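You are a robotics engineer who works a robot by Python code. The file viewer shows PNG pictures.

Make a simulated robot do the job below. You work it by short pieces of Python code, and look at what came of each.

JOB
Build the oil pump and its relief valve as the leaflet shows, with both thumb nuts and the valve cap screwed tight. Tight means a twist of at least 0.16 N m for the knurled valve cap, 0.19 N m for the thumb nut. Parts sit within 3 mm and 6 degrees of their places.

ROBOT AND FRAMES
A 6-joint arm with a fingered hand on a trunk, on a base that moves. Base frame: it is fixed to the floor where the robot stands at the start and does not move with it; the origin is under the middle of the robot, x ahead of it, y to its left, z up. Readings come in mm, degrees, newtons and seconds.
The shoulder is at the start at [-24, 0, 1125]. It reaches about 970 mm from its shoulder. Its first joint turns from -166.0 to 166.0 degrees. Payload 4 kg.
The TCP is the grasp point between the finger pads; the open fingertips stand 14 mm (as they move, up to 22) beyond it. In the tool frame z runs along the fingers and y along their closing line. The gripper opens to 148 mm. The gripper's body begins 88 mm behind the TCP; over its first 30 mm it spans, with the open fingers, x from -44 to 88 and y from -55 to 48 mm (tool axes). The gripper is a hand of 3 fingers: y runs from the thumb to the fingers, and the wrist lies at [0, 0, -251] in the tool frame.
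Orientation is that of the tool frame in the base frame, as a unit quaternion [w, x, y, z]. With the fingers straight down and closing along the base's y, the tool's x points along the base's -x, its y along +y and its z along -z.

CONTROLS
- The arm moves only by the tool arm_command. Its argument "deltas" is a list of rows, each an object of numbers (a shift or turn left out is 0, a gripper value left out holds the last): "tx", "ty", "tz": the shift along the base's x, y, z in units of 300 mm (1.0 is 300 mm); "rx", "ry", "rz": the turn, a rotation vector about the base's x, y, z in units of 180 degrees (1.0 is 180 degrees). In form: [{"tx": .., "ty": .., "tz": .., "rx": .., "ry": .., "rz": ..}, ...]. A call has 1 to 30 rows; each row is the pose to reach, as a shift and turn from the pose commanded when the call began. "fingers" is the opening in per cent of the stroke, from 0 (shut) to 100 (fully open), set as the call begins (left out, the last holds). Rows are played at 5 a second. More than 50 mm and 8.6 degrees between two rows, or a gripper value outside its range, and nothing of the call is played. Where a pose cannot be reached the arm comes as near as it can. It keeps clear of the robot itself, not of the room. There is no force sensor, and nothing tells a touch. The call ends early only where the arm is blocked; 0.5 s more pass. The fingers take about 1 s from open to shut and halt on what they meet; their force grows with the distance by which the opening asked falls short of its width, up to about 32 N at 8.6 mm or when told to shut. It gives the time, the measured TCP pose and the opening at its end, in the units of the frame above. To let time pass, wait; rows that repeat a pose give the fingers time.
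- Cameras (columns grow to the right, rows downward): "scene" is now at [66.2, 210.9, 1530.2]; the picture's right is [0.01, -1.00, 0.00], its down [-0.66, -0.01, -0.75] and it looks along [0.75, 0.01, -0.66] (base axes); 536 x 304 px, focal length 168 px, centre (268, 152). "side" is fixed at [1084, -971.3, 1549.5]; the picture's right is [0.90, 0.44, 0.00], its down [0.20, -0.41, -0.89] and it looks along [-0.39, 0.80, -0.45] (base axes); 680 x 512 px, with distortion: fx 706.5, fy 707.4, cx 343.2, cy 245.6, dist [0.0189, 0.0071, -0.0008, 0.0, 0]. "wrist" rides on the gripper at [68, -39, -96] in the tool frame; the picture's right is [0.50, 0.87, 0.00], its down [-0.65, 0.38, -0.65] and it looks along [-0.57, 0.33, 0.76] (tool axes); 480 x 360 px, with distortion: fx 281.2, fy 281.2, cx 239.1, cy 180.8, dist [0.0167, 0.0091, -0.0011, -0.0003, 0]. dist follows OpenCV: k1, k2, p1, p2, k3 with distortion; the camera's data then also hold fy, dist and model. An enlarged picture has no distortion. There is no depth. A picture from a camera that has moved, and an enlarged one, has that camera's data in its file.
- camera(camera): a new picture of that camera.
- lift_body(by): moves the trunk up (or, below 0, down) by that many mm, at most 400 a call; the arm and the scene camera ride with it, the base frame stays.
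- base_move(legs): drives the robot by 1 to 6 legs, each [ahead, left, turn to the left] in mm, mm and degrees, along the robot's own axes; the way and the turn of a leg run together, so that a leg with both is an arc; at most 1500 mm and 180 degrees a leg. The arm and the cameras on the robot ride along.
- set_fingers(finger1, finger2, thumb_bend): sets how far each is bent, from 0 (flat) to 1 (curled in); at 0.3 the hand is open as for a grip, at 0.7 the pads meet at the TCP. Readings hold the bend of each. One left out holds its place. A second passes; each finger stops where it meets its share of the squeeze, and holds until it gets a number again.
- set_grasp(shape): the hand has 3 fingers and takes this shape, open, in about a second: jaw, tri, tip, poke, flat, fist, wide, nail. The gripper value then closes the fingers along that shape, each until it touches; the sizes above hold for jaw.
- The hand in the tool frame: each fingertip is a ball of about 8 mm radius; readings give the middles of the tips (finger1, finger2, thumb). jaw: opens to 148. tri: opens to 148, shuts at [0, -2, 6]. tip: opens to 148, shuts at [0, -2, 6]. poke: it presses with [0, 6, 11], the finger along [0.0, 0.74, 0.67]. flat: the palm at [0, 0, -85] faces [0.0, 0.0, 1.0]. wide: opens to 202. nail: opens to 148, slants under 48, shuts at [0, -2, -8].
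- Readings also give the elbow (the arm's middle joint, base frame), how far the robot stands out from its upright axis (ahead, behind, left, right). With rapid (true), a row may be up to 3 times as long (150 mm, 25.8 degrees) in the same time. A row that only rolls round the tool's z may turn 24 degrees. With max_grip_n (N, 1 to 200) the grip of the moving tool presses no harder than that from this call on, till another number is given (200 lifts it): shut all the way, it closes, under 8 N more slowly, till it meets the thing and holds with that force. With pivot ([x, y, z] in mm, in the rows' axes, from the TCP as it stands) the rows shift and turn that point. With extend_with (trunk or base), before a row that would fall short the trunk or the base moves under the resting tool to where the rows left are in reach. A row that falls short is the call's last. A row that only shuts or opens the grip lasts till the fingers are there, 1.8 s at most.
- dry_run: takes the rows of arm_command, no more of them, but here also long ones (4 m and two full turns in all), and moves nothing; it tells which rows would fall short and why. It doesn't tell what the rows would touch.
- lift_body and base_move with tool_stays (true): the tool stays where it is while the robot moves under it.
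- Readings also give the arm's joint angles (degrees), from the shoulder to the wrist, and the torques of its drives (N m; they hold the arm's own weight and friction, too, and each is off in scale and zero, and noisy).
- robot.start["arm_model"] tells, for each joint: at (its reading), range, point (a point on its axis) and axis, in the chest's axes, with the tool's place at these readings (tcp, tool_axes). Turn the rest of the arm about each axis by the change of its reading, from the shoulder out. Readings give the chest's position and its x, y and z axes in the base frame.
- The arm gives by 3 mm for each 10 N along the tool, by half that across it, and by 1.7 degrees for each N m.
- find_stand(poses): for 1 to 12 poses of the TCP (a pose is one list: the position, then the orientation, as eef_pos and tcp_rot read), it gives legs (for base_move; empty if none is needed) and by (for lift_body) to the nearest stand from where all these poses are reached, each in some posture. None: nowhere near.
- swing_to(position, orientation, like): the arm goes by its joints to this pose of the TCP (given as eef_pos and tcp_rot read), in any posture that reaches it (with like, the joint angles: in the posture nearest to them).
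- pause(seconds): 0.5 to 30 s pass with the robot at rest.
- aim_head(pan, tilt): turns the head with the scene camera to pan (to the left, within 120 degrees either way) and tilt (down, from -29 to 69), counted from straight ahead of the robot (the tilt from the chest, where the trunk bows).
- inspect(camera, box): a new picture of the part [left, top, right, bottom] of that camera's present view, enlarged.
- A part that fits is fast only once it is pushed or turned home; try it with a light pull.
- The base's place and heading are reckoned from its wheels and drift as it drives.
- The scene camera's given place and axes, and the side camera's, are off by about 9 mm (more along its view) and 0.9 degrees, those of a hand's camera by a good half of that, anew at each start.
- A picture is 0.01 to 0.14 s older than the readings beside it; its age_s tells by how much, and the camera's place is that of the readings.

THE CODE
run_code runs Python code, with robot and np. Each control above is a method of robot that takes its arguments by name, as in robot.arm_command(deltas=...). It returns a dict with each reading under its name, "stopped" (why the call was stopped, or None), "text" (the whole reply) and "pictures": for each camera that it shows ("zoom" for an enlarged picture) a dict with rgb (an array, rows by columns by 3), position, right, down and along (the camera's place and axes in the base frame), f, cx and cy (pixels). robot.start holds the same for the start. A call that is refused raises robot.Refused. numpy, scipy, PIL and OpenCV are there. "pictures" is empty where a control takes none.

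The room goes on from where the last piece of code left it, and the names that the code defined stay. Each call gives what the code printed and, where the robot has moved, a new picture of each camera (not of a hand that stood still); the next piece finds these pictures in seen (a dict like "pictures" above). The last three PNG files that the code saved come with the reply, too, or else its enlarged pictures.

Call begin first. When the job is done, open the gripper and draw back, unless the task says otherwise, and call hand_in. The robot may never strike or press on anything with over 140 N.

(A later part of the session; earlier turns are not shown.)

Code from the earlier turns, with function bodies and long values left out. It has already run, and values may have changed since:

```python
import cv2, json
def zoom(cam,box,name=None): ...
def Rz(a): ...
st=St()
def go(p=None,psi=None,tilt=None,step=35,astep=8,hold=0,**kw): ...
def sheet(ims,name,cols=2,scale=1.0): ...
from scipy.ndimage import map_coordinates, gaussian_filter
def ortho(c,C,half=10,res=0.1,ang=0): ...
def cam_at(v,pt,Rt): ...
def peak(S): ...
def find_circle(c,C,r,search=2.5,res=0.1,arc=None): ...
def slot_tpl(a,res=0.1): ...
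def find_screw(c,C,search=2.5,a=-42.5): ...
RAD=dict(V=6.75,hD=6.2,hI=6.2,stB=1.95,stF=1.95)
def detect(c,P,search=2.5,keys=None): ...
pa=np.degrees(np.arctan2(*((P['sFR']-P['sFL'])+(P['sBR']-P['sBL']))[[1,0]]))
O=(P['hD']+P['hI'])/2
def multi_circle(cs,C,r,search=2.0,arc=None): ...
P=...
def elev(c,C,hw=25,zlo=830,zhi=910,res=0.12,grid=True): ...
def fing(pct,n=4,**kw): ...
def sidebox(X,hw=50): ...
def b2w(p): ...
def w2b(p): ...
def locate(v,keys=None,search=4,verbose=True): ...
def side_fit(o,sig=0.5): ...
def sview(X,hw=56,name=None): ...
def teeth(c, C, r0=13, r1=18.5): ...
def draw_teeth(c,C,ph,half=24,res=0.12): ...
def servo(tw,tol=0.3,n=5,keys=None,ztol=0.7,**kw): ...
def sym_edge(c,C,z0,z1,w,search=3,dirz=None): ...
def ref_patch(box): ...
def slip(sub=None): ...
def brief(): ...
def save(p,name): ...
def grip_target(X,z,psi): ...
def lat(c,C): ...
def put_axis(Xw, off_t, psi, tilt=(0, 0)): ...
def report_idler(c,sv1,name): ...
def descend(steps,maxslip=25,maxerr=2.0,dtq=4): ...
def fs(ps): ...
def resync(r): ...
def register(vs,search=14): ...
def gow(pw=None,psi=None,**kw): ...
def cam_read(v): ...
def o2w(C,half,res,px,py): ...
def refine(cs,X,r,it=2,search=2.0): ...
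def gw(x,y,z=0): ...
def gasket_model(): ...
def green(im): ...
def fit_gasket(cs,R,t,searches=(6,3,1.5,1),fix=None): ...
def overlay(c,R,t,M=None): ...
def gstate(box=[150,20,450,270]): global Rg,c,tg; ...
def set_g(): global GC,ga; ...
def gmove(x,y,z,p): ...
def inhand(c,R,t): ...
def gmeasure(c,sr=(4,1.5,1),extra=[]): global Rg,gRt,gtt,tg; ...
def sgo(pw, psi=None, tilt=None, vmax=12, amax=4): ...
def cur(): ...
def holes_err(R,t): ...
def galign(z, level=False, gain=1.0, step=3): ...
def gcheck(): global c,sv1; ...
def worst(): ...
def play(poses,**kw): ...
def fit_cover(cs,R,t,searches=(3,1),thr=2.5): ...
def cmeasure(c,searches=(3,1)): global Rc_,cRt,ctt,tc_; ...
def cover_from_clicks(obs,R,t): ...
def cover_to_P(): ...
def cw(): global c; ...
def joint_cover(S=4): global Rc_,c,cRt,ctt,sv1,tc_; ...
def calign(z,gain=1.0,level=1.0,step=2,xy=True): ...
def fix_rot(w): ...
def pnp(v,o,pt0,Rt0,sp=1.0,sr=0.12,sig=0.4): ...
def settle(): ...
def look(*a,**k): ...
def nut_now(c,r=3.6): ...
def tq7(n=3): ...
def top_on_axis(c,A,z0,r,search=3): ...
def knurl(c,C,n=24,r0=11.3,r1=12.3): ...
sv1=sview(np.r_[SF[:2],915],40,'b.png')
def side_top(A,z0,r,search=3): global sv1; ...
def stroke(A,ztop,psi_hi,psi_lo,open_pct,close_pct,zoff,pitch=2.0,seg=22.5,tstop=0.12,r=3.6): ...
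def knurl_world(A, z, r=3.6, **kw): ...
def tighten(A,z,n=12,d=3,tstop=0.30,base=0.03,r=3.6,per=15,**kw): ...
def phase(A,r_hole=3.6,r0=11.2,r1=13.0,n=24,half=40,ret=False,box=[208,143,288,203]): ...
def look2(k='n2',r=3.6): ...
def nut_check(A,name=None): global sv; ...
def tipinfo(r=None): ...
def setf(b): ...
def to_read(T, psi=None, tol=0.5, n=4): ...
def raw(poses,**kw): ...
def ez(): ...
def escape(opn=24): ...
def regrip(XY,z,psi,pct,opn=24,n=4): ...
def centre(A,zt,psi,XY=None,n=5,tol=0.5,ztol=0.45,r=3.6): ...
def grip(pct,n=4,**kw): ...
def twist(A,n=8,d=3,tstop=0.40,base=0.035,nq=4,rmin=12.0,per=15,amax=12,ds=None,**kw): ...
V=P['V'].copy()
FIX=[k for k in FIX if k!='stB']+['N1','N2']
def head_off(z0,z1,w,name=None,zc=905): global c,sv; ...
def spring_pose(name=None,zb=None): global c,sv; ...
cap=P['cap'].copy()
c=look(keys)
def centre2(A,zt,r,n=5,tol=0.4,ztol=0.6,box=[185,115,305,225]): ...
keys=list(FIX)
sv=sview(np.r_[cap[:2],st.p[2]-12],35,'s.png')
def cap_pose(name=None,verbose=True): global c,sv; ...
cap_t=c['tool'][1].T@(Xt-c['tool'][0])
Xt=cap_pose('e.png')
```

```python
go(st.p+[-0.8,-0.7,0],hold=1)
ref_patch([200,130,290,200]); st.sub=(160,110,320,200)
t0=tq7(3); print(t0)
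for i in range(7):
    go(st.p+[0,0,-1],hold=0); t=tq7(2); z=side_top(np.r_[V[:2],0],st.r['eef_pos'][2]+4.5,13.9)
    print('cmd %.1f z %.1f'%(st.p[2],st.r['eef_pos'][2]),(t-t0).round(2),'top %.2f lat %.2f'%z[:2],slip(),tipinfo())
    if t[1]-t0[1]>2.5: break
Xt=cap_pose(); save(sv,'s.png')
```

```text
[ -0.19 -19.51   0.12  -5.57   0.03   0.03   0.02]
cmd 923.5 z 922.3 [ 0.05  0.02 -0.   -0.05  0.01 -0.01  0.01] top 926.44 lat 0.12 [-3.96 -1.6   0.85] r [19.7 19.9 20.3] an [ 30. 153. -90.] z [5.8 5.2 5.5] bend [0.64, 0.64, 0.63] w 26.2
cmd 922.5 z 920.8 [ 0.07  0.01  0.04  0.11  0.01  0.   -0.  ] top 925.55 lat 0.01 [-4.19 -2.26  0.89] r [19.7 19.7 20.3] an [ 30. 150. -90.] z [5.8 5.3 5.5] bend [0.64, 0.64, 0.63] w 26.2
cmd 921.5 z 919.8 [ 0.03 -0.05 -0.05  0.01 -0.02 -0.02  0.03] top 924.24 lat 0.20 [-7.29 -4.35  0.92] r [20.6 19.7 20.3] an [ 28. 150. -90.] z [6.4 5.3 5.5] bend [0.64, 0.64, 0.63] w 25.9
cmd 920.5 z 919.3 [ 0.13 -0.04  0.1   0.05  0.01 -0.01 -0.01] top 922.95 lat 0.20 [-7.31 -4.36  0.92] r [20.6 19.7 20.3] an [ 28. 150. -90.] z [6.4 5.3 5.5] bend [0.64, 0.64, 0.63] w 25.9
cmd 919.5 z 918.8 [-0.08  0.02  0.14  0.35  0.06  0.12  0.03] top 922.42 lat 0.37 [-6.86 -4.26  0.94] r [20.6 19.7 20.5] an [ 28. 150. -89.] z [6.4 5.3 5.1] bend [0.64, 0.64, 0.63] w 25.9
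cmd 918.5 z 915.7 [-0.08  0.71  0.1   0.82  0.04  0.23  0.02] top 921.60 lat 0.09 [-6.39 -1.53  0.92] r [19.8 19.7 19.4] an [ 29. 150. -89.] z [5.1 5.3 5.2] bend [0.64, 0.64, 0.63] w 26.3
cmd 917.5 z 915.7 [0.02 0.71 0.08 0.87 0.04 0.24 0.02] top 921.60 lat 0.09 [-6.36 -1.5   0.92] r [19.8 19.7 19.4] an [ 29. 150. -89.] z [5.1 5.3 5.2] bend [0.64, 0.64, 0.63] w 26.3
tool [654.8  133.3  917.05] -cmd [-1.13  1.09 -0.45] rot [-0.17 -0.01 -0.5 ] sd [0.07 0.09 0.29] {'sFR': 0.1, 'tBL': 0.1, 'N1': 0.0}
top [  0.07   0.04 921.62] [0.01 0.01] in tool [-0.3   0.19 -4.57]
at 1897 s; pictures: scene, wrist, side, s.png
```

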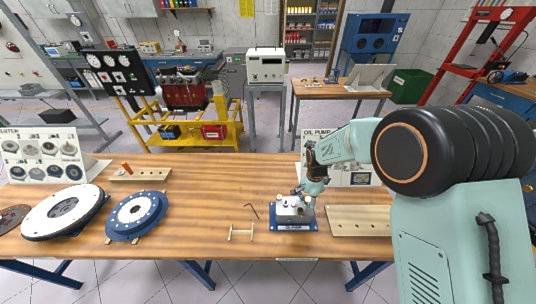

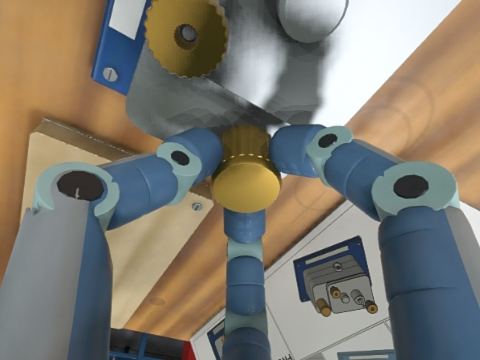

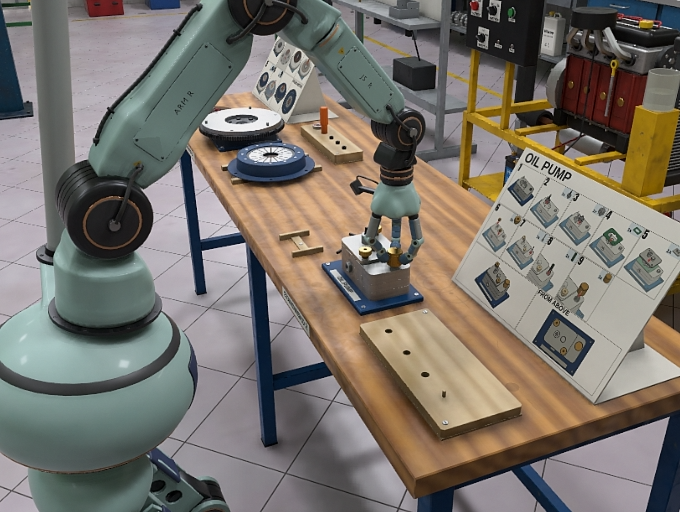

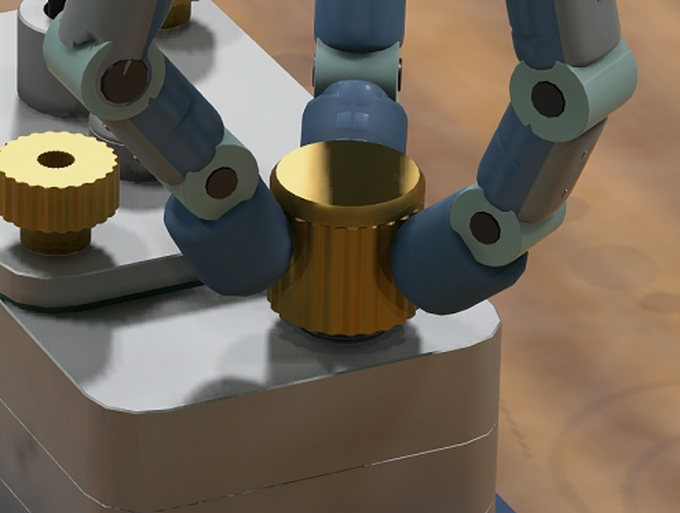

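```python
for i in range(2):
    go(st.p+[0,0,-1],hold=0); t=tq7(2); z=side_top(np.r_[V[:2],0],921.3,13.9)
    print('cmd %.1f z %.1f'%(st.p[2],st.r['eef_pos'][2]),(t-t0).round(2),'top %.2f lat %.2f'%z[:2],slip(),tipinfo())
    if t[1]-t0[1]>3: break
print(st.r['joint angles'])
```

```text
cmd 916.5 z 915.3 [0.1  2.54 0.05 1.62 0.01 0.09 0.02] top 921.62 lat 0.02 [-6.69  1.52  0.91] r [19.8 19.7 19.4] an [ 29. 150. -89.] z [5.1 5.3 5.2] bend [0.64, 0.64, 0.63] w 26.1
cmd 915.5 z 917.1 [0.15 2.92 0.05 1.71 0.02 0.04 0.01] top 921.62 lat 0.02 [-7.65  2.1   0.93] r [19.8 19.7 19.4] an [ 29. 150. -89.] z [5.1 5.3 5.2] bend [0.64, 0.64, 0.63] w 26.1
[-6.5, 29.2, 0.0, 102.3, -1.4, 40.9, 7.2]
at 1900 s; pictures: scene, wrist, side, 5085_zoom.png, 5089_zoom.png, 5090_zoom.png
```

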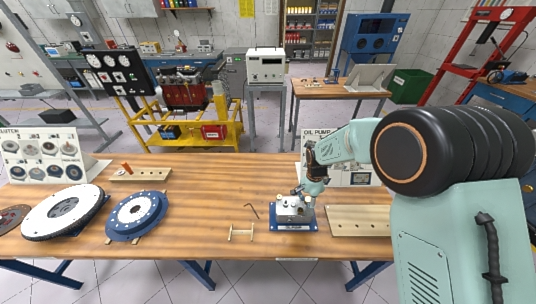

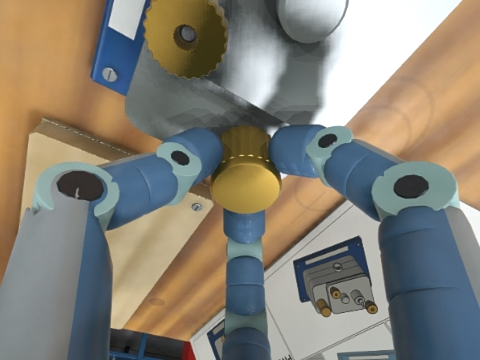

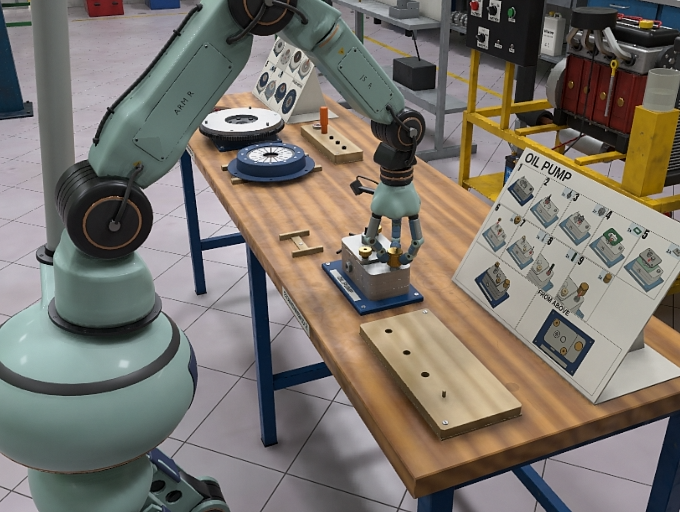

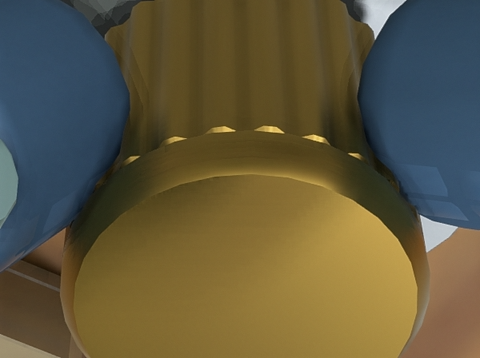

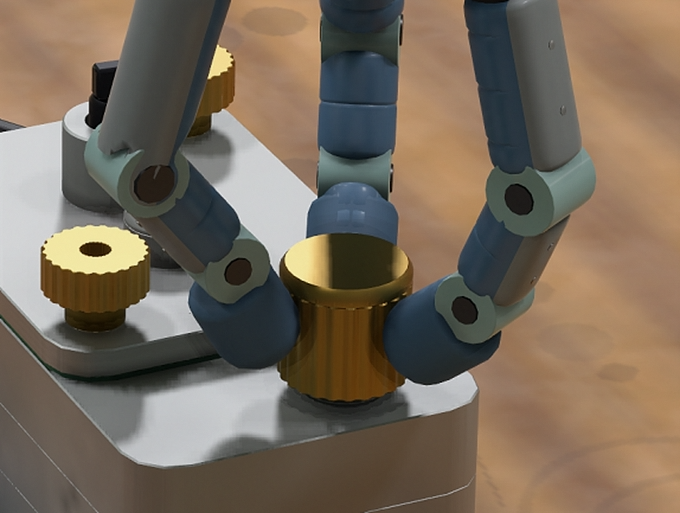

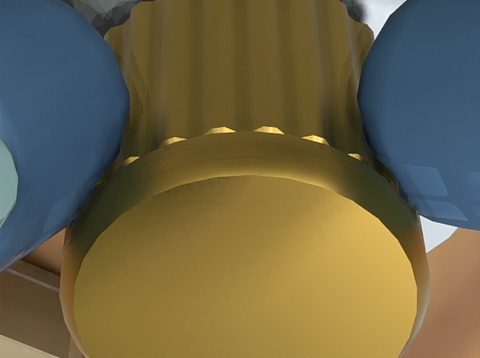

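```python
for i in range(6):
    go(st.p+[0,0,-0.05],psi=st.psi-20,astep=5); t=tq7(2); z=side_top(np.r_[V[:2],0],921.3,13.9)
    print('psi %.1f z %.1f'%(st.psi,st.r['eef_pos'][2]),(t-t0).round(2),'top %.2f lat %.2f s %.1f'%z,tipinfo())
    if t[6]>0.2: break
save(sv1,'s.png'); z1=zoom('wrist',[180,110,310,230],'z1.png')
```

```text
psi -62.4 z 917.0 [0.28 3.21 0.05 1.75 0.02 0.02 0.02] top 921.53 lat 0.06 s 5.8 r [19.8 19.7 19.4] an [ 29. 150. -89.] z [5.1 5.3 5.2] bend [0.64, 0.64, 0.63] w 26.2
psi -82.4 z 916.8 [ 0.25  2.97 -0.06  1.87 -0.02  0.18  0.04] top 921.44 lat 0.15 s 3.5 r [19.7 19.7 19.4] an [ 29. 150. -89.] z [4.8 5.3 5.2] bend [0.64, 0.64, 0.63] w 26.5
psi -102.4 z 916.7 [ 1.44  2.83 -0.12  1.66 -0.36  0.07  0.01] top 921.35 lat 0.04 s 4.3 r [19.8 19.7 19.4] an [ 31. 150. -89.] z [4.4 5.3 5.2] bend [0.64, 0.64, 0.63] w 27.1
psi -122.4 z 916.6 [ 1.34  2.89  0.07  1.56 -0.36  0.08  0.03] top 921.26 lat 0.03 s 5.1 r [19.8 19.7 19.4] an [ 31. 150. -89.] z [4.4 5.3 5.2] bend [0.64, 0.64, 0.63] w 27.5
psi -142.4 z 916.8 [ 1.22  1.9   0.02  1.31 -0.32  0.09  0.03] top 921.21 lat 0.03 s 5.7 r [19.8 19.5 20. ] an [ 31. 153. -91.] z [4.4 5.1 5.4] bend [0.64, 0.64, 0.63] w 26.9
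psi -162.4 z 916.7 [-0.2   2.24  0.1   2.13  0.12  0.58  0.02] top 921.15 lat 0.03 s 4.7 r [19.8 19.5 20. ] an [ 31. 153. -91.] z [4.4 5.1 5.4] bend [0.64, 0.64, 0.63] w 27.3
at 1913 s; pictures: scene, wrist, side, s.png, z1.png
```

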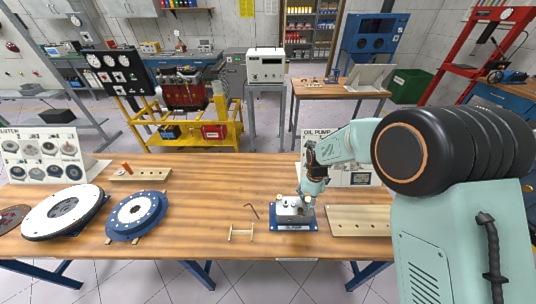

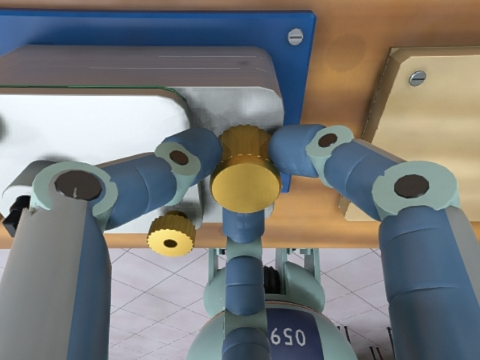

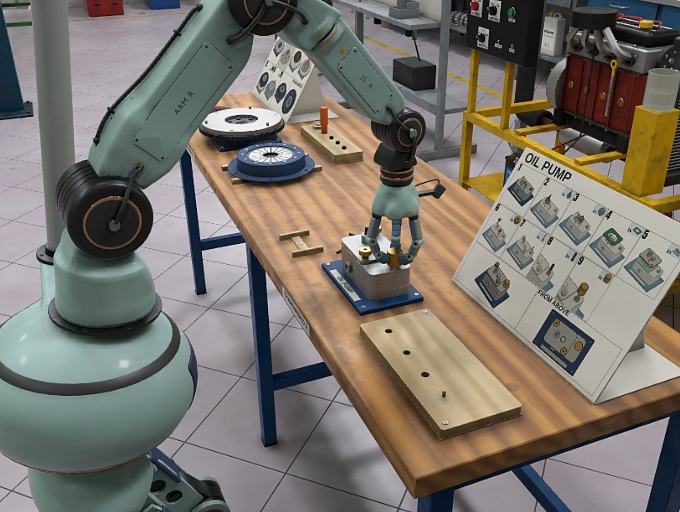

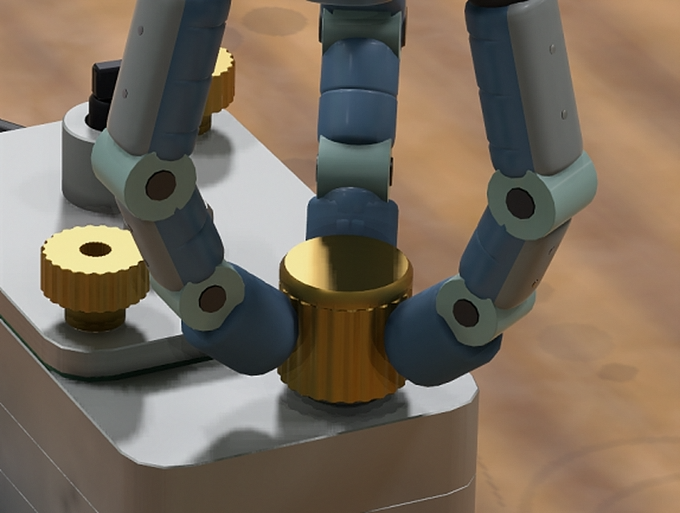

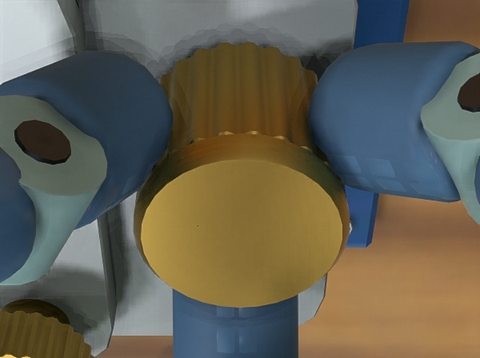

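```python
XYV=st.p[:2].copy(); print(XYV)
def cap_release():
    raw([(st.p,st.psi,st.tilt)]*3,fingers=25.)
def cap_back(psi):
    go(np.r_[XYV,st.p[2]+8],step=4); go(np.r_[XYV,942],step=10); go(psi=psi,astep=8.4,hold=1)
def cap_stroke(zc,psi0=77.6,psi1=-162.4,seg=20,N=14.,tstop=0.13):
    cap_back(psi0)
    go(np.r_[XYV,zc+5],step=8); go(np.r_[XYV,zc],step=3,hold=1)
    zt=side_top(np.r_[V[:2],0],ctop,13.9)
    grip(8,n=6,max_grip_n=N); tq=[]
    n=int(round((psi0-psi1)/seg)); hit=False
    for i in range(n):
        go(st.p+[0,0,-1.5*seg/360],psi=st.psi-seg,astep=6.7); t=st.r['joint torques'][6]; tq.append(t)
        if t>tstop:
            t=tq7(4)[6]; tq.append(round(float(t),2))
            if t>tstop: hit=True; break
    z=side_top(np.r_[V[:2],0],ctop-0.8,13.9)
    print('top %.2f -> %.2f'%(zt[0],z[0]),'psi %.1f'%st.psi,tq,'tq2',st.r['joint torques'][1],tipinfo())
    return hit,z[0]
go(st.p+[0,0,2.5],hold=1); cap_release(); ctop=side_top(np.r_[V[:2],0],921.1,13.9)[0]; print(ctop)
for zc in (920.5,919.8):
    hit,ctop=cap_stroke(zc); cap_release()
    if hit: break
save(sv1,'s.png')
```

```text
[657.86 131.27]
921.1445825759619
grip z 917.5 ez -3.0 -19.39 r [20.4 20.6 20. ] an [ 32. 151. -92.] z [4.9 5.2 5. ] bend [0.64, 0.64, 0.63] w 27.6
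top 921.15 -> 920.17 psi -162.4 [0.11, 0.05, 0.05, 0.04, 0.07, 0.08, 0.08, 0.05, 0.01, 0.04, 0.06, 0.07] tq2 -20.53 r [20.7 19.1 20. ] an [ 27. 151. -92.] z [5.5 5.2 5. ] bend [0.64, 0.64, 0.63] w 28.0
grip z 917.0 ez -2.8 -20.72 r [19.6 20.9 20.3] an [ 31. 152. -90.] z [5.3 5.5 4.8] bend [0.64, 0.63, 0.62] w 28.0
top 920.12 -> 919.15 psi -162.4 [0.05, 0.06, 0.07, 0.09, 0.02, 0.08, 0.04, 0.06, 0.07, 0.01, 0.02, 0.02] tq2 -20.83 r [18.9 20.2 20.9] an [ 30. 153. -89.] z [5.6 5.7 5.2] bend [0.64, 0.64, 0.62] w 28.5
at 1966 s; pictures: scene, wrist, side, s.png
```

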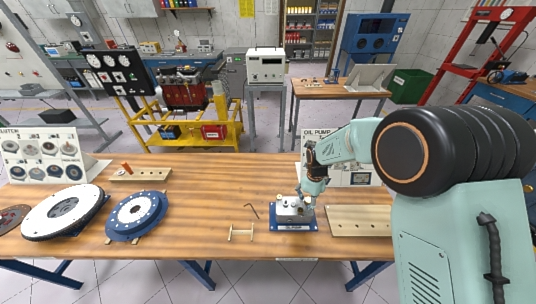

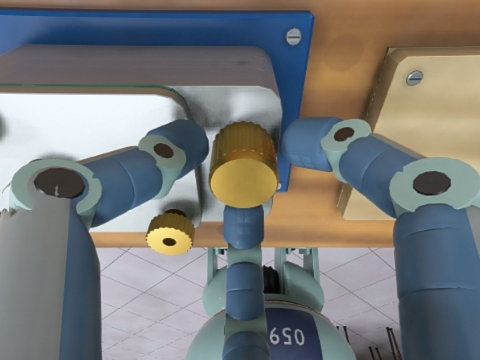

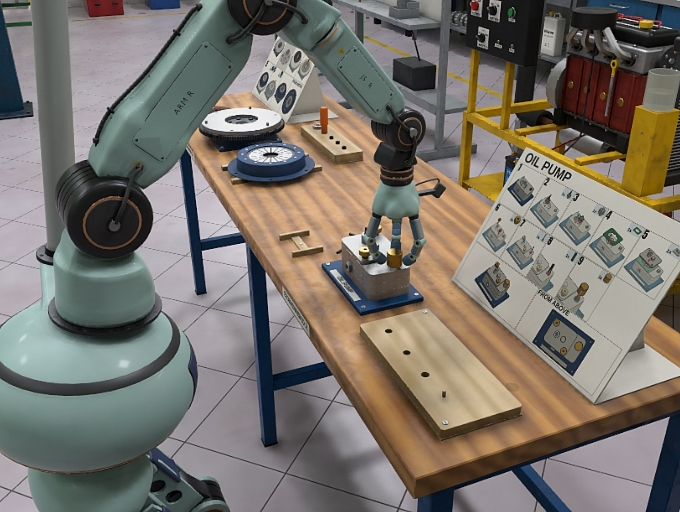

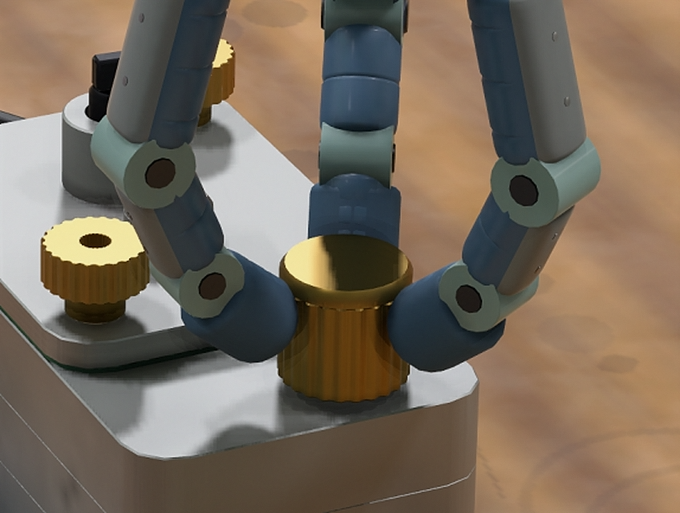

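```python
for zc,seg in ((919.8,15),(919.6,10),(919.6,10)):
    hit,ctop=cap_stroke(zc,seg=seg,N=15.,tstop=0.125)
    if hit: break
    cap_release()
save(sv1,'s.png'); z1=zoom('wrist',[180,110,310,230],'z1.png')
```

```text
grip z 918.8 ez -1.0 -20.43 r [19.9 19.8 19.1] an [ 28. 152. -91.] z [4.5 6.2 4.5] bend [0.64, 0.64, 0.63] w 26.5
top 919.15 -> 918.18 psi -162.4 [0.09, 0.06, 0.06, 0.05, 0.02, 0.07, 0.07, 0.0, -0.02, 0.07, 0.1, 0.02, 0.07, 0.08, 0.07, 0.01] tq2 -19.67 r [20.9 18.5 20.2] an [ 24. 153. -91.] z [5.6 4.9 5.7] bend [0.64, 0.64, 0.62] w 27.5
grip z 914.9 ez -4.7 -21.22 r [18.  19.7 20. ] an [ 28. 149. -91.] z [5.  4.4 5.2] bend [0.65, 0.64, 0.63] w 27.2
top 918.18 -> 917.21 psi -162.4 [0.04, 0.08, 0.07, 0.05, 0.06, 0.04, 0.06, 0.06, 0.08, 0.06, 0.07, 0.06, 0.02, 0.08, 0.0, 0.09, 0.07, 0.02, 0.08, 0.03, 0.08, 0.05, 0.13, 0.12, 0.22, 0.21] tq2 -23.48 r [19.7 19.5 20. ] an [ 24. 151. -91.] z [5.3 5.  5.2] bend [0.64, 0.64, 0.62] w 27.4
at 2030 s; pictures: scene, wrist, side, s.png, z1.png
```

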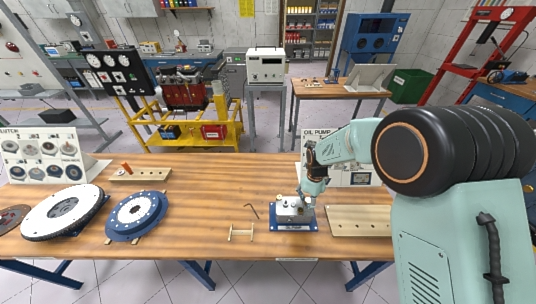

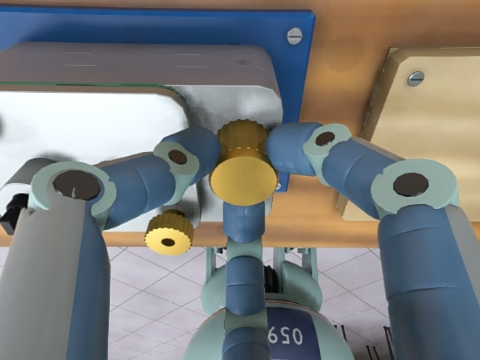

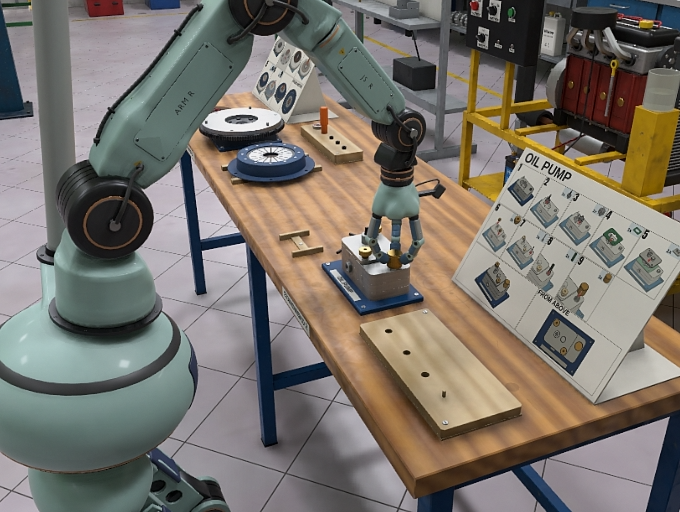

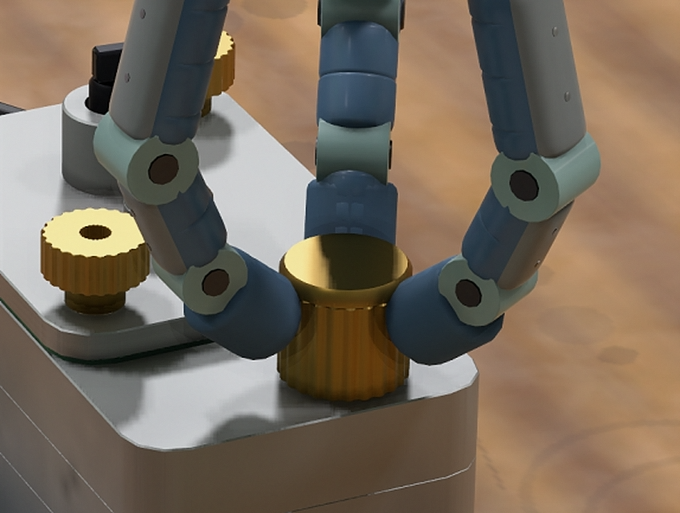

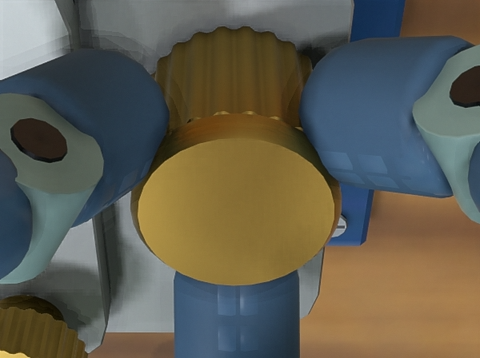

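```python
_phase_nut=phase
def phase_cap(A,ret=False,half=30,**kw):
    v=dict(zoom('wrist',[188,110,300,194+20])); v['read']=st.r; cc=cam_read(v)
    X,s=find_circle(cc,A,13.9,4.5)
    res=0.05; im=ortho(cc,X+[0,0,-28],18,res).astype(np.float32); im=im[...,0]-im[...,2]; m=im.shape[0]//2
    az=st.psi+st.Wy+210
    th=np.radians(np.arange(az-half,az+half,0.25)); rr=np.arange(12.6,16.8,0.04)
    pol=map_coordinates(gaussian_filter(im,1.5),[m-np.outer(rr,np.sin(th))/res,m+np.outer(rr,np.cos(th))/res],order=1)
    g=np.maximum(-np.gradient(pol,axis=0),0)**3+1e-9; re=(g*rr[:,None]).sum(0)/g.sum(0)
    re=re-np.polyval(np.polyfit(th,re,2),th); w=np.hanning(len(th))
    z=(re*w*np.exp(1j*24*th)).sum()/w.sum()*2
    out=(np.degrees(np.angle(z))/24%15,abs(z),X)
    return out+(cc,) if ret else out
phase=phase_cap
AV=np.r_[V[:2],917.15]
print(phase(AV),phase(AV))
print(twist(AV,ds=[3,3,3,3,3,3],tstop=0.27,nq=4,rmin=15,amax=14))
print(side_top(AV,917.1,13.9))
z1=zoom('wrist',[180,110,310,230],'z1.png')
```

```text
(np.float64(11.309449972705238), np.float64(0.32388655294279844), array([655.04, 134.47, 917.15])) (np.float64(11.347006882141303), np.float64(0.3227645908602096), array([655.05, 134.47, 917.15]))
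psi -165.4 tq7 0.255 [0.3, 0.24, 0.24, 0.24] tq2 -23.6 ez -2.9 turned -3.0 (sum -3.0, amp 0.33) r [19.3 19.5 20. ] an [ 29. 151. -91.] z [4.7 5.  5.2] w 27.8
psi -168.4 tq7 0.260 [0.25, 0.27, 0.27, 0.25] tq2 -23.3 ez -2.9 turned -2.0 (sum -5.0, amp 0.34) r [19.3 19.5 20. ] an [ 29. 151. -91.] z [4.7 5.  5.2] w 27.8
psi -171.4 tq7 0.295 [0.32, 0.27, 0.3, 0.29] tq2 -23.4 ez -2.9 turned -2.2 (sum -7.2, amp 0.33) r [19.1 19.5 20. ] an [ 28. 151. -91.] z [4.4 5.  5.2] w 27.7
psi -174.4 tq7 0.340 [0.35, 0.32, 0.34, 0.35] tq2 -23.4 ez -2.8 turned -1.7 (sum -8.9, amp 0.32) r [18.7 19.5 20. ] an [ 24. 151. -91.] z [5.1 5.  5.2] w 27.7
torque
(np.float64(917.1592773488624), np.float64(0.06713315246476242), np.float32(5.0217657))
at 2038 s; pictures: scene, wrist, side, z1.png
```

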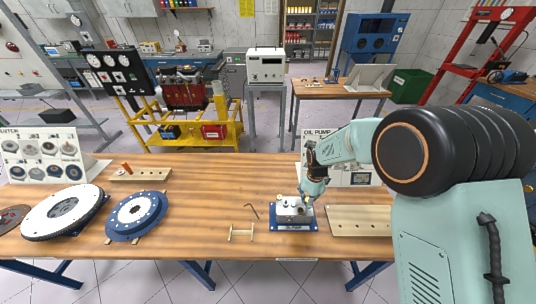

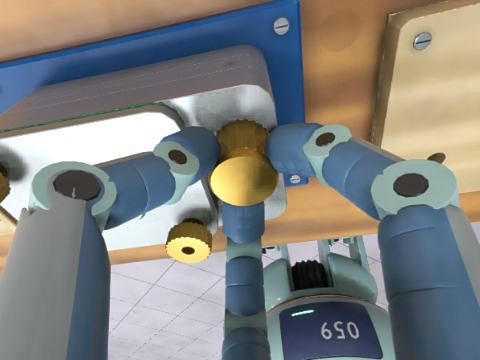

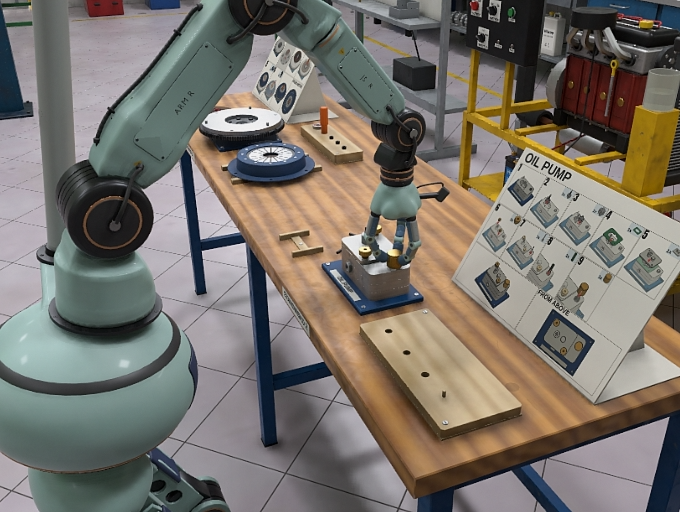

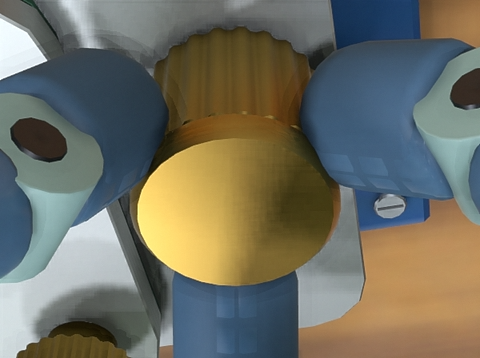

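```python
k0=phase(AV)[0]
raw([(st.p,st.psi,st.tilt)]*4,fingers=25.); print(k0,phase(AV)[:2],tq7(4))
st.r=robot.pause(seconds=10); print(phase(AV)[:2],side_top(AV,917.1,13.9))
go(st.p+[0,0,8],step=4); go(st.p+[0,0,50],step=15)
fing(70,n=3)
go(psi=10,astep=8.4)
sgo([O[0]+5,O[1]-25,1000],vmax=20)
keys=list(FIX)
c=look(keys); save(c,'w.png')
sv=sview([605,168,890],62,'s.png')
```

```text
2.3718949554231425 (np.float64(2.0841143506578095), np.float64(0.3322029214150628)) [ -0.15 -19.14   0.12  -5.25   0.03  -0.02   0.02]
(np.float64(1.8610467441722758), np.float64(0.3323283526363124)) (np.float64(917.1528402251164), np.float64(0.0741025850203001), np.float32(5.020591))
tool [592.81 152.15 999.63] -cmd [-0.41  0.9  -1.87] rot [-0.07 -0.16 -0.56] sd [0.22 0.17 0.29] {'N1': 0.0, 'N2': 0.0}
at 2063 s; pictures: scene, wrist, side, w.png, s.png
```

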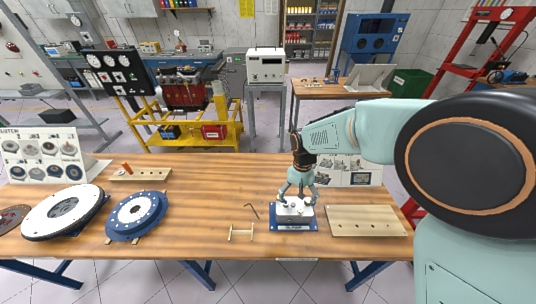

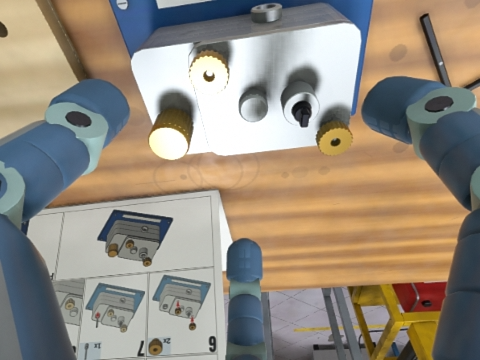

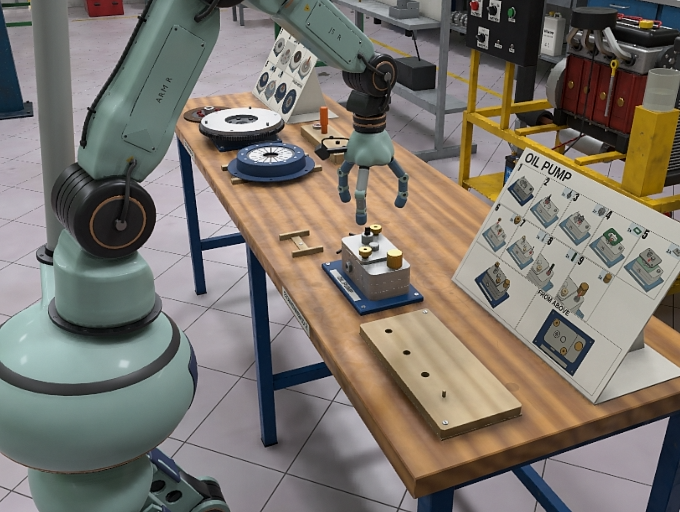

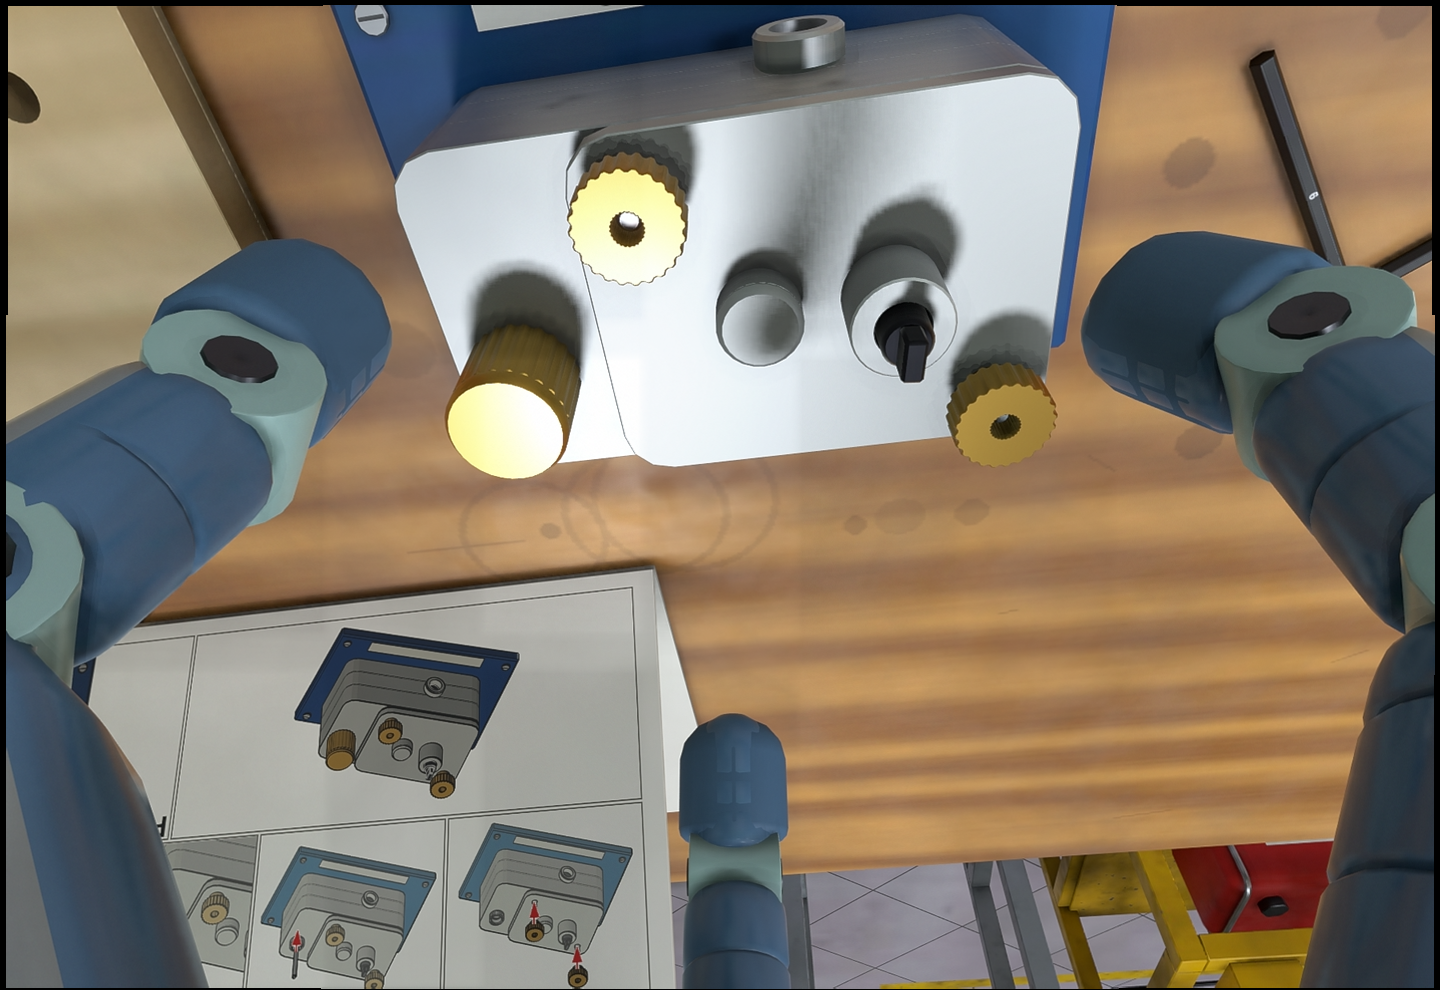

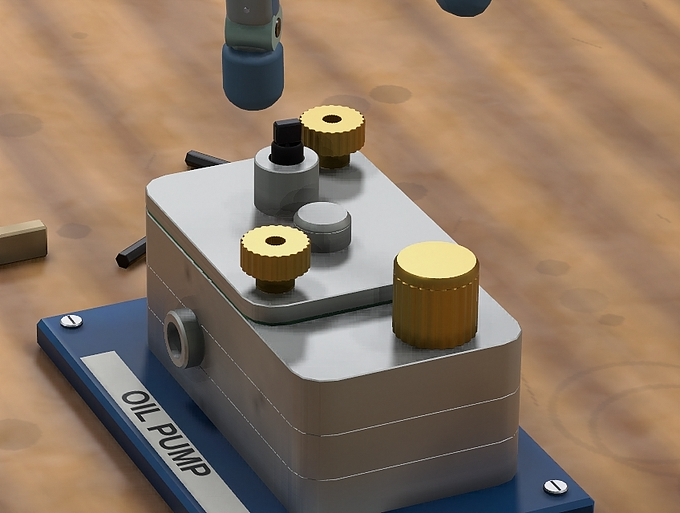

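```python
cA=c
svA=sview([587,177,910],36)
for k,z,r in [('cbI',908.45,9.0),('cbD',916.35,6.52)]:
    X,e=refine([cA,svA],np.r_[P[k][:2],z],r,it=3,search=2.5); print(k,X,e)
print('nominal',P['hD'],P['hI'])
v=dict(zoom('wrist',[264,80,344,140])); cz=cam_at(v,*cA['tool'])
ims=[]
for cc in (cz,svA):
    im=ortho(cc,np.r_[P['hD'][:2],931],10,0.04,pa).copy(); m=im.shape[0]//2
    cv2.line(im,(m,0),(m,2*m),(255,0,0),1); cv2.line(im,(0,m),(2*m,m),(255,0,0),1); ims.append(np.clip(im.astype(np.float32)*2.0,0,255).astype(np.uint8))
sheet(ims,'o.png')
a=sview([596,110,892],22,'s1.png'); b=sview([545,175,893],22,'s2.png')
```

```text
cbI [598.5  166.36 908.15] [0.03 0.03]
cbD [575.14 187.88 916.14] [0.06 0.06]
nominal [575.19 188.08 865.9 ] [598.51 166.48 865.94]
at 2063 s; pictures: o.png, s1.png, s2.png
```

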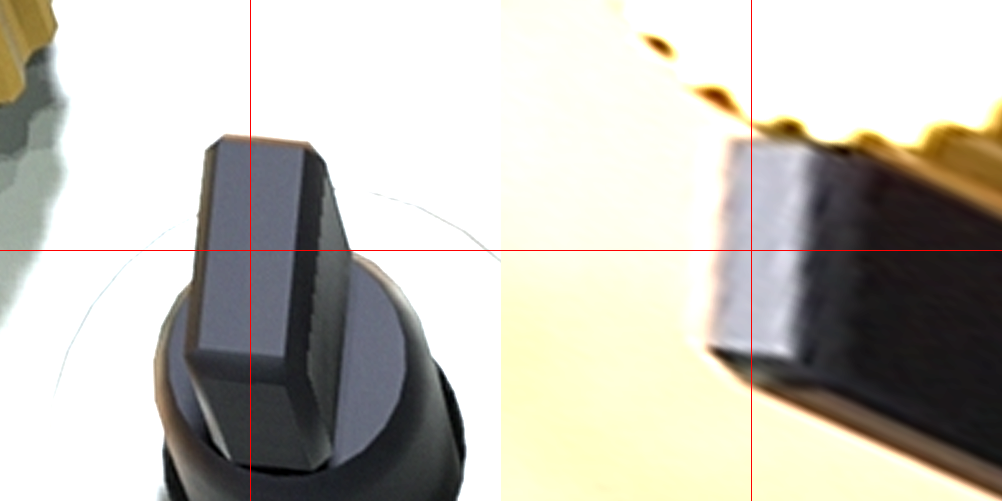

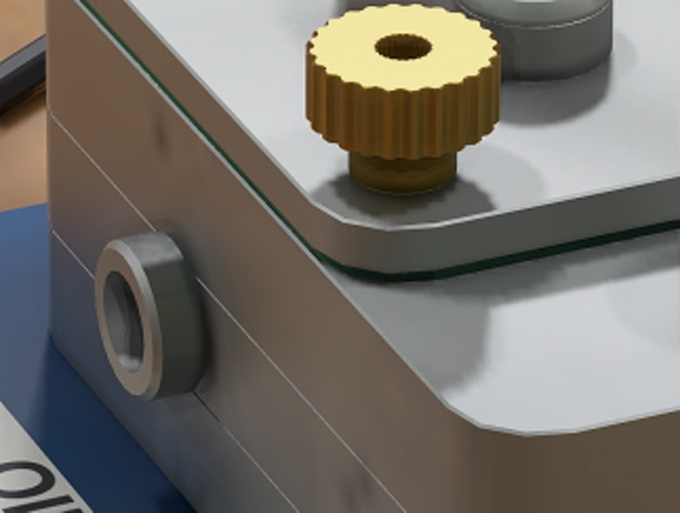

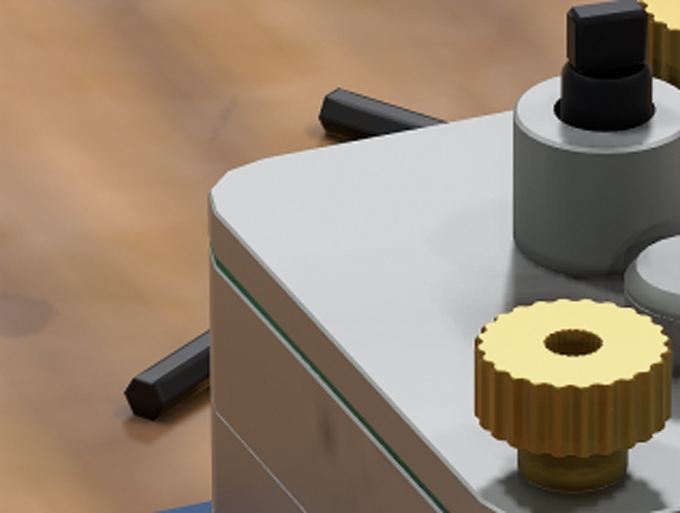

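```python
P['bI']=np.array([598.5,166.36,908.15]); P['bH']=np.array([575.14,187.88,916.14]); P['capT']=np.r_[V[:2],917.15]; RAD['capT']=13.9
keys=list(FIX)+['bI','capT']
D=np.array([575.17,188.0,931.0])
def tang(cc,name=None):
    im=ortho(cc,D,8,0.03,pa); g=gaussian_filter(im.astype(np.float32).mean(2),2.0); m=g.shape[0]//2
    gy,gx=np.gradient(g); yy,xx=np.mgrid[-m:m+1,-m:m+1]*0.03; best=[]
    for a in np.arange(-20,20.01,0.2):
        ca,sa=np.cos(np.radians(a)),np.sin(np.radians(a))
        u=np.arange(-3,3,0.03)[None,:]; w=np.arange(-3.2,3.21,0.1)[:,None]
        X=u*ca-w*sa; Y=u*sa+w*ca
        pr=map_coordinates(g,[m-Y/0.03,m+X/0.03],order=1).mean(0); best.append((np.sum(np.diff(np.log(pr+5))**2),a))
    if name:
        im=np.clip(im.astype(np.float32)*2,0,255).astype(np.uint8); cv2.line(im,(m,0),(m,2*m),(255,0,0),1); save(im,name)
    return round(max(best)[1],1)
print('tang',tang(cz))
fing(20,n=3)
sgo([D[0],D[1],975],psi=41.2,vmax=15); sgo([D[0],D[1],950],vmax=10)
c=servo([D[0],D[1],942],tol=0.5,n=4,keys=keys)
cz=cam_at(dict(zoom('wrist',[205,130,285,190])),*c['tool']); print('tang',tang(cz,'o.png'))
sv=sview(D,30,'s.png')
```

```text
tang -5.6
tool [575.43 187.99 950.18] -cmd [-1.24  0.99 -1.32] rot [ 0.08 -0.21 -0.44] sd [0.07 0.08 0.08] {'sFL': 0.1, 'N1': 0.2, 'N2': 0.1, 'bI': 0.2, 'capT': 0.1}
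tool [575.38 187.98 941.96] -cmd [-1.03  0.98 -1.36] rot [ 0.17 -0.23 -0.37] sd [0.09 0.08 0.1 ] {'sFL': 0.0, 'N1': 0.3, 'bI': 0.3, 'capT': 0.1}
servo err [ 0.21 -0.02 -0.04]
tang -5.6
at 2071 s; pictures: scene, wrist, side, o.png, s.png
```

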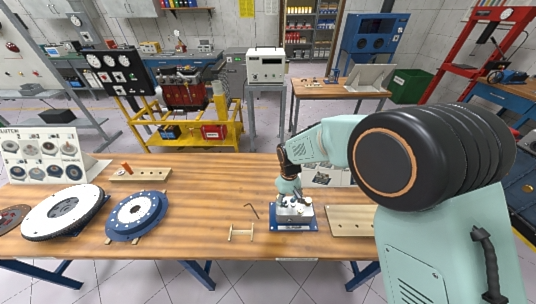

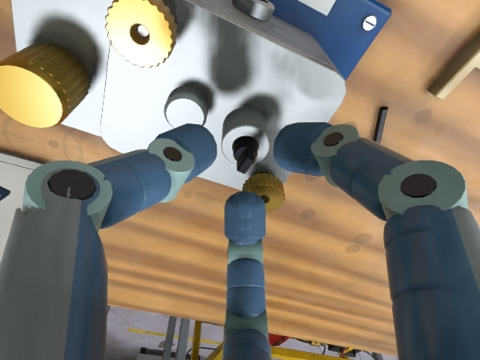

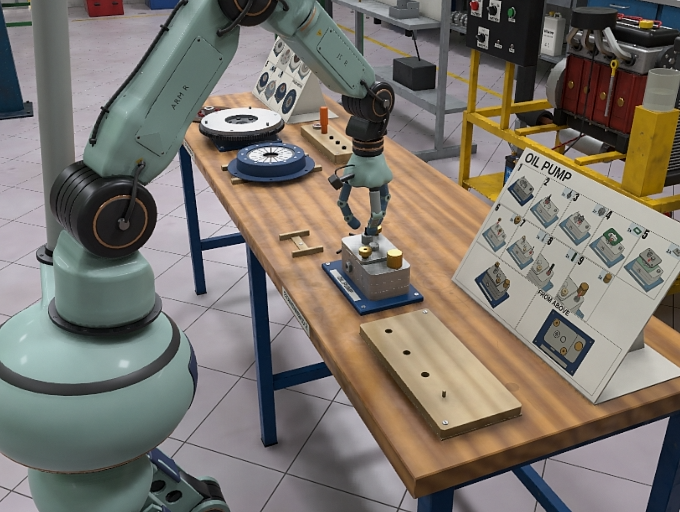

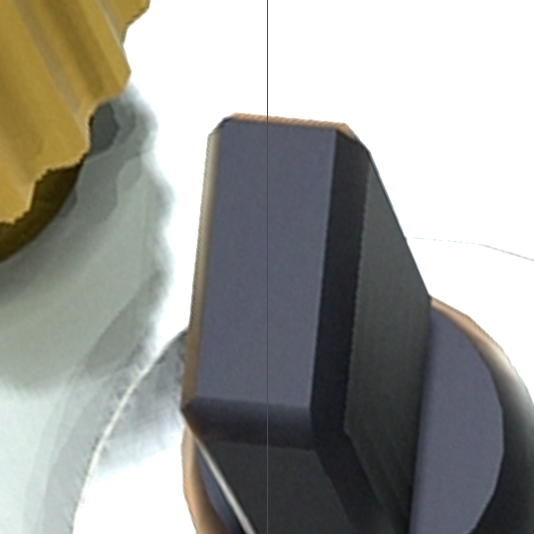

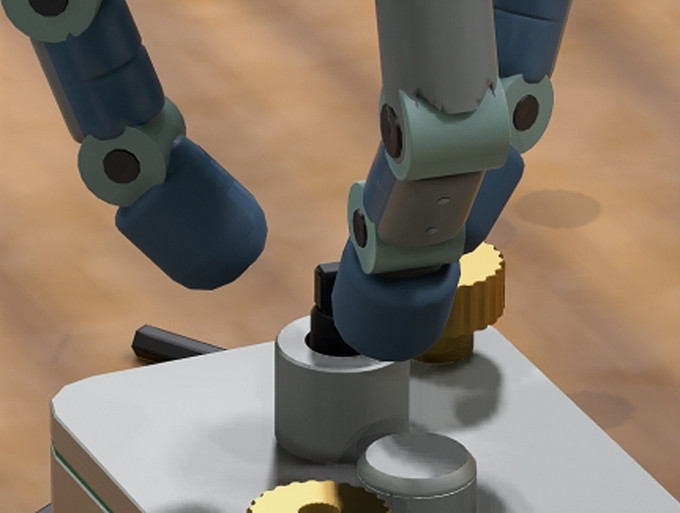

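```python
c=servo([D[0],D[1],935.3],tol=0.6,n=3,keys=keys,ztol=0.5); t0=tq7(3); print(t0)
def tang_now(name=None):
    v=dict(zoom('wrist',[205,140,285,200])); v['read']=st.r; cc=cam_read(v)
    Rt=cc['tool'][1]; cc=cam_at(v,c['tool'][0],Rz(-0.3)@Rt); return tang(cc,name)
print(tang_now())
grip(11,n=3,max_grip_n=5.)
grip(0,n=8,max_grip_n=5.); print(tang_now('o0.png'),(tq7(2)-t0).round(2))
z1=zoom('wrist',[195,130,295,205],'z1.png'); sv=sview(D,26,'s.png')
```

```text
tool [575.36 187.96 941.95] -cmd [-1.06  0.95 -1.36] rot [ 0.17 -0.23 -0.37] sd [0.09 0.08 0.1 ] {'sFL': 0.0, 'N1': 0.3, 'bI': 0.3, 'capT': 0.1}
tool [573.95 187.81 935.03] -cmd [-2.28  0.76 -1.64] rot [ 0.2  -0.22 -0.34] sd [0.09 0.07 0.09] {'sFL': 0.1, 'N1': 0.2, 'bI': 0.4, 'capT': 0.2}
tool [575.36 187.88 935.08] -cmd [-1.84  0.68 -1.8 ] rot [ 0.17 -0.22 -0.37] sd [0.08 0.07 0.09] {'sFL': 0.1, 'N1': 0.2, 'bI': 0.3, 'capT': 0.2}
servo err [ 0.19 -0.12 -0.22]
[ -0.51 -19.08   0.08  -5.51   0.02   0.     0.02]
-5.4
grip z 935.6 ez -1.3 -19.37 r [16.2 16.8 15.8] an [ 28. 151. -90.] z [6.2 6.  6.1] bend [0.66, 0.65, 0.66] w 15.9
grip z 935.6 ez -1.3 -18.99 r [9.9 9.9 8.2] an [ 29. 159. -88.] z [5.2 6.  5.8] bend [0.69, 0.69, 0.69] w 4.9
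-4.2 [ 0.58  0.14  0.07  0.25 -0.21  0.2   0.01]
at 2080 s; pictures: scene, wrist, side, o0.png, z1.png, s.png
```

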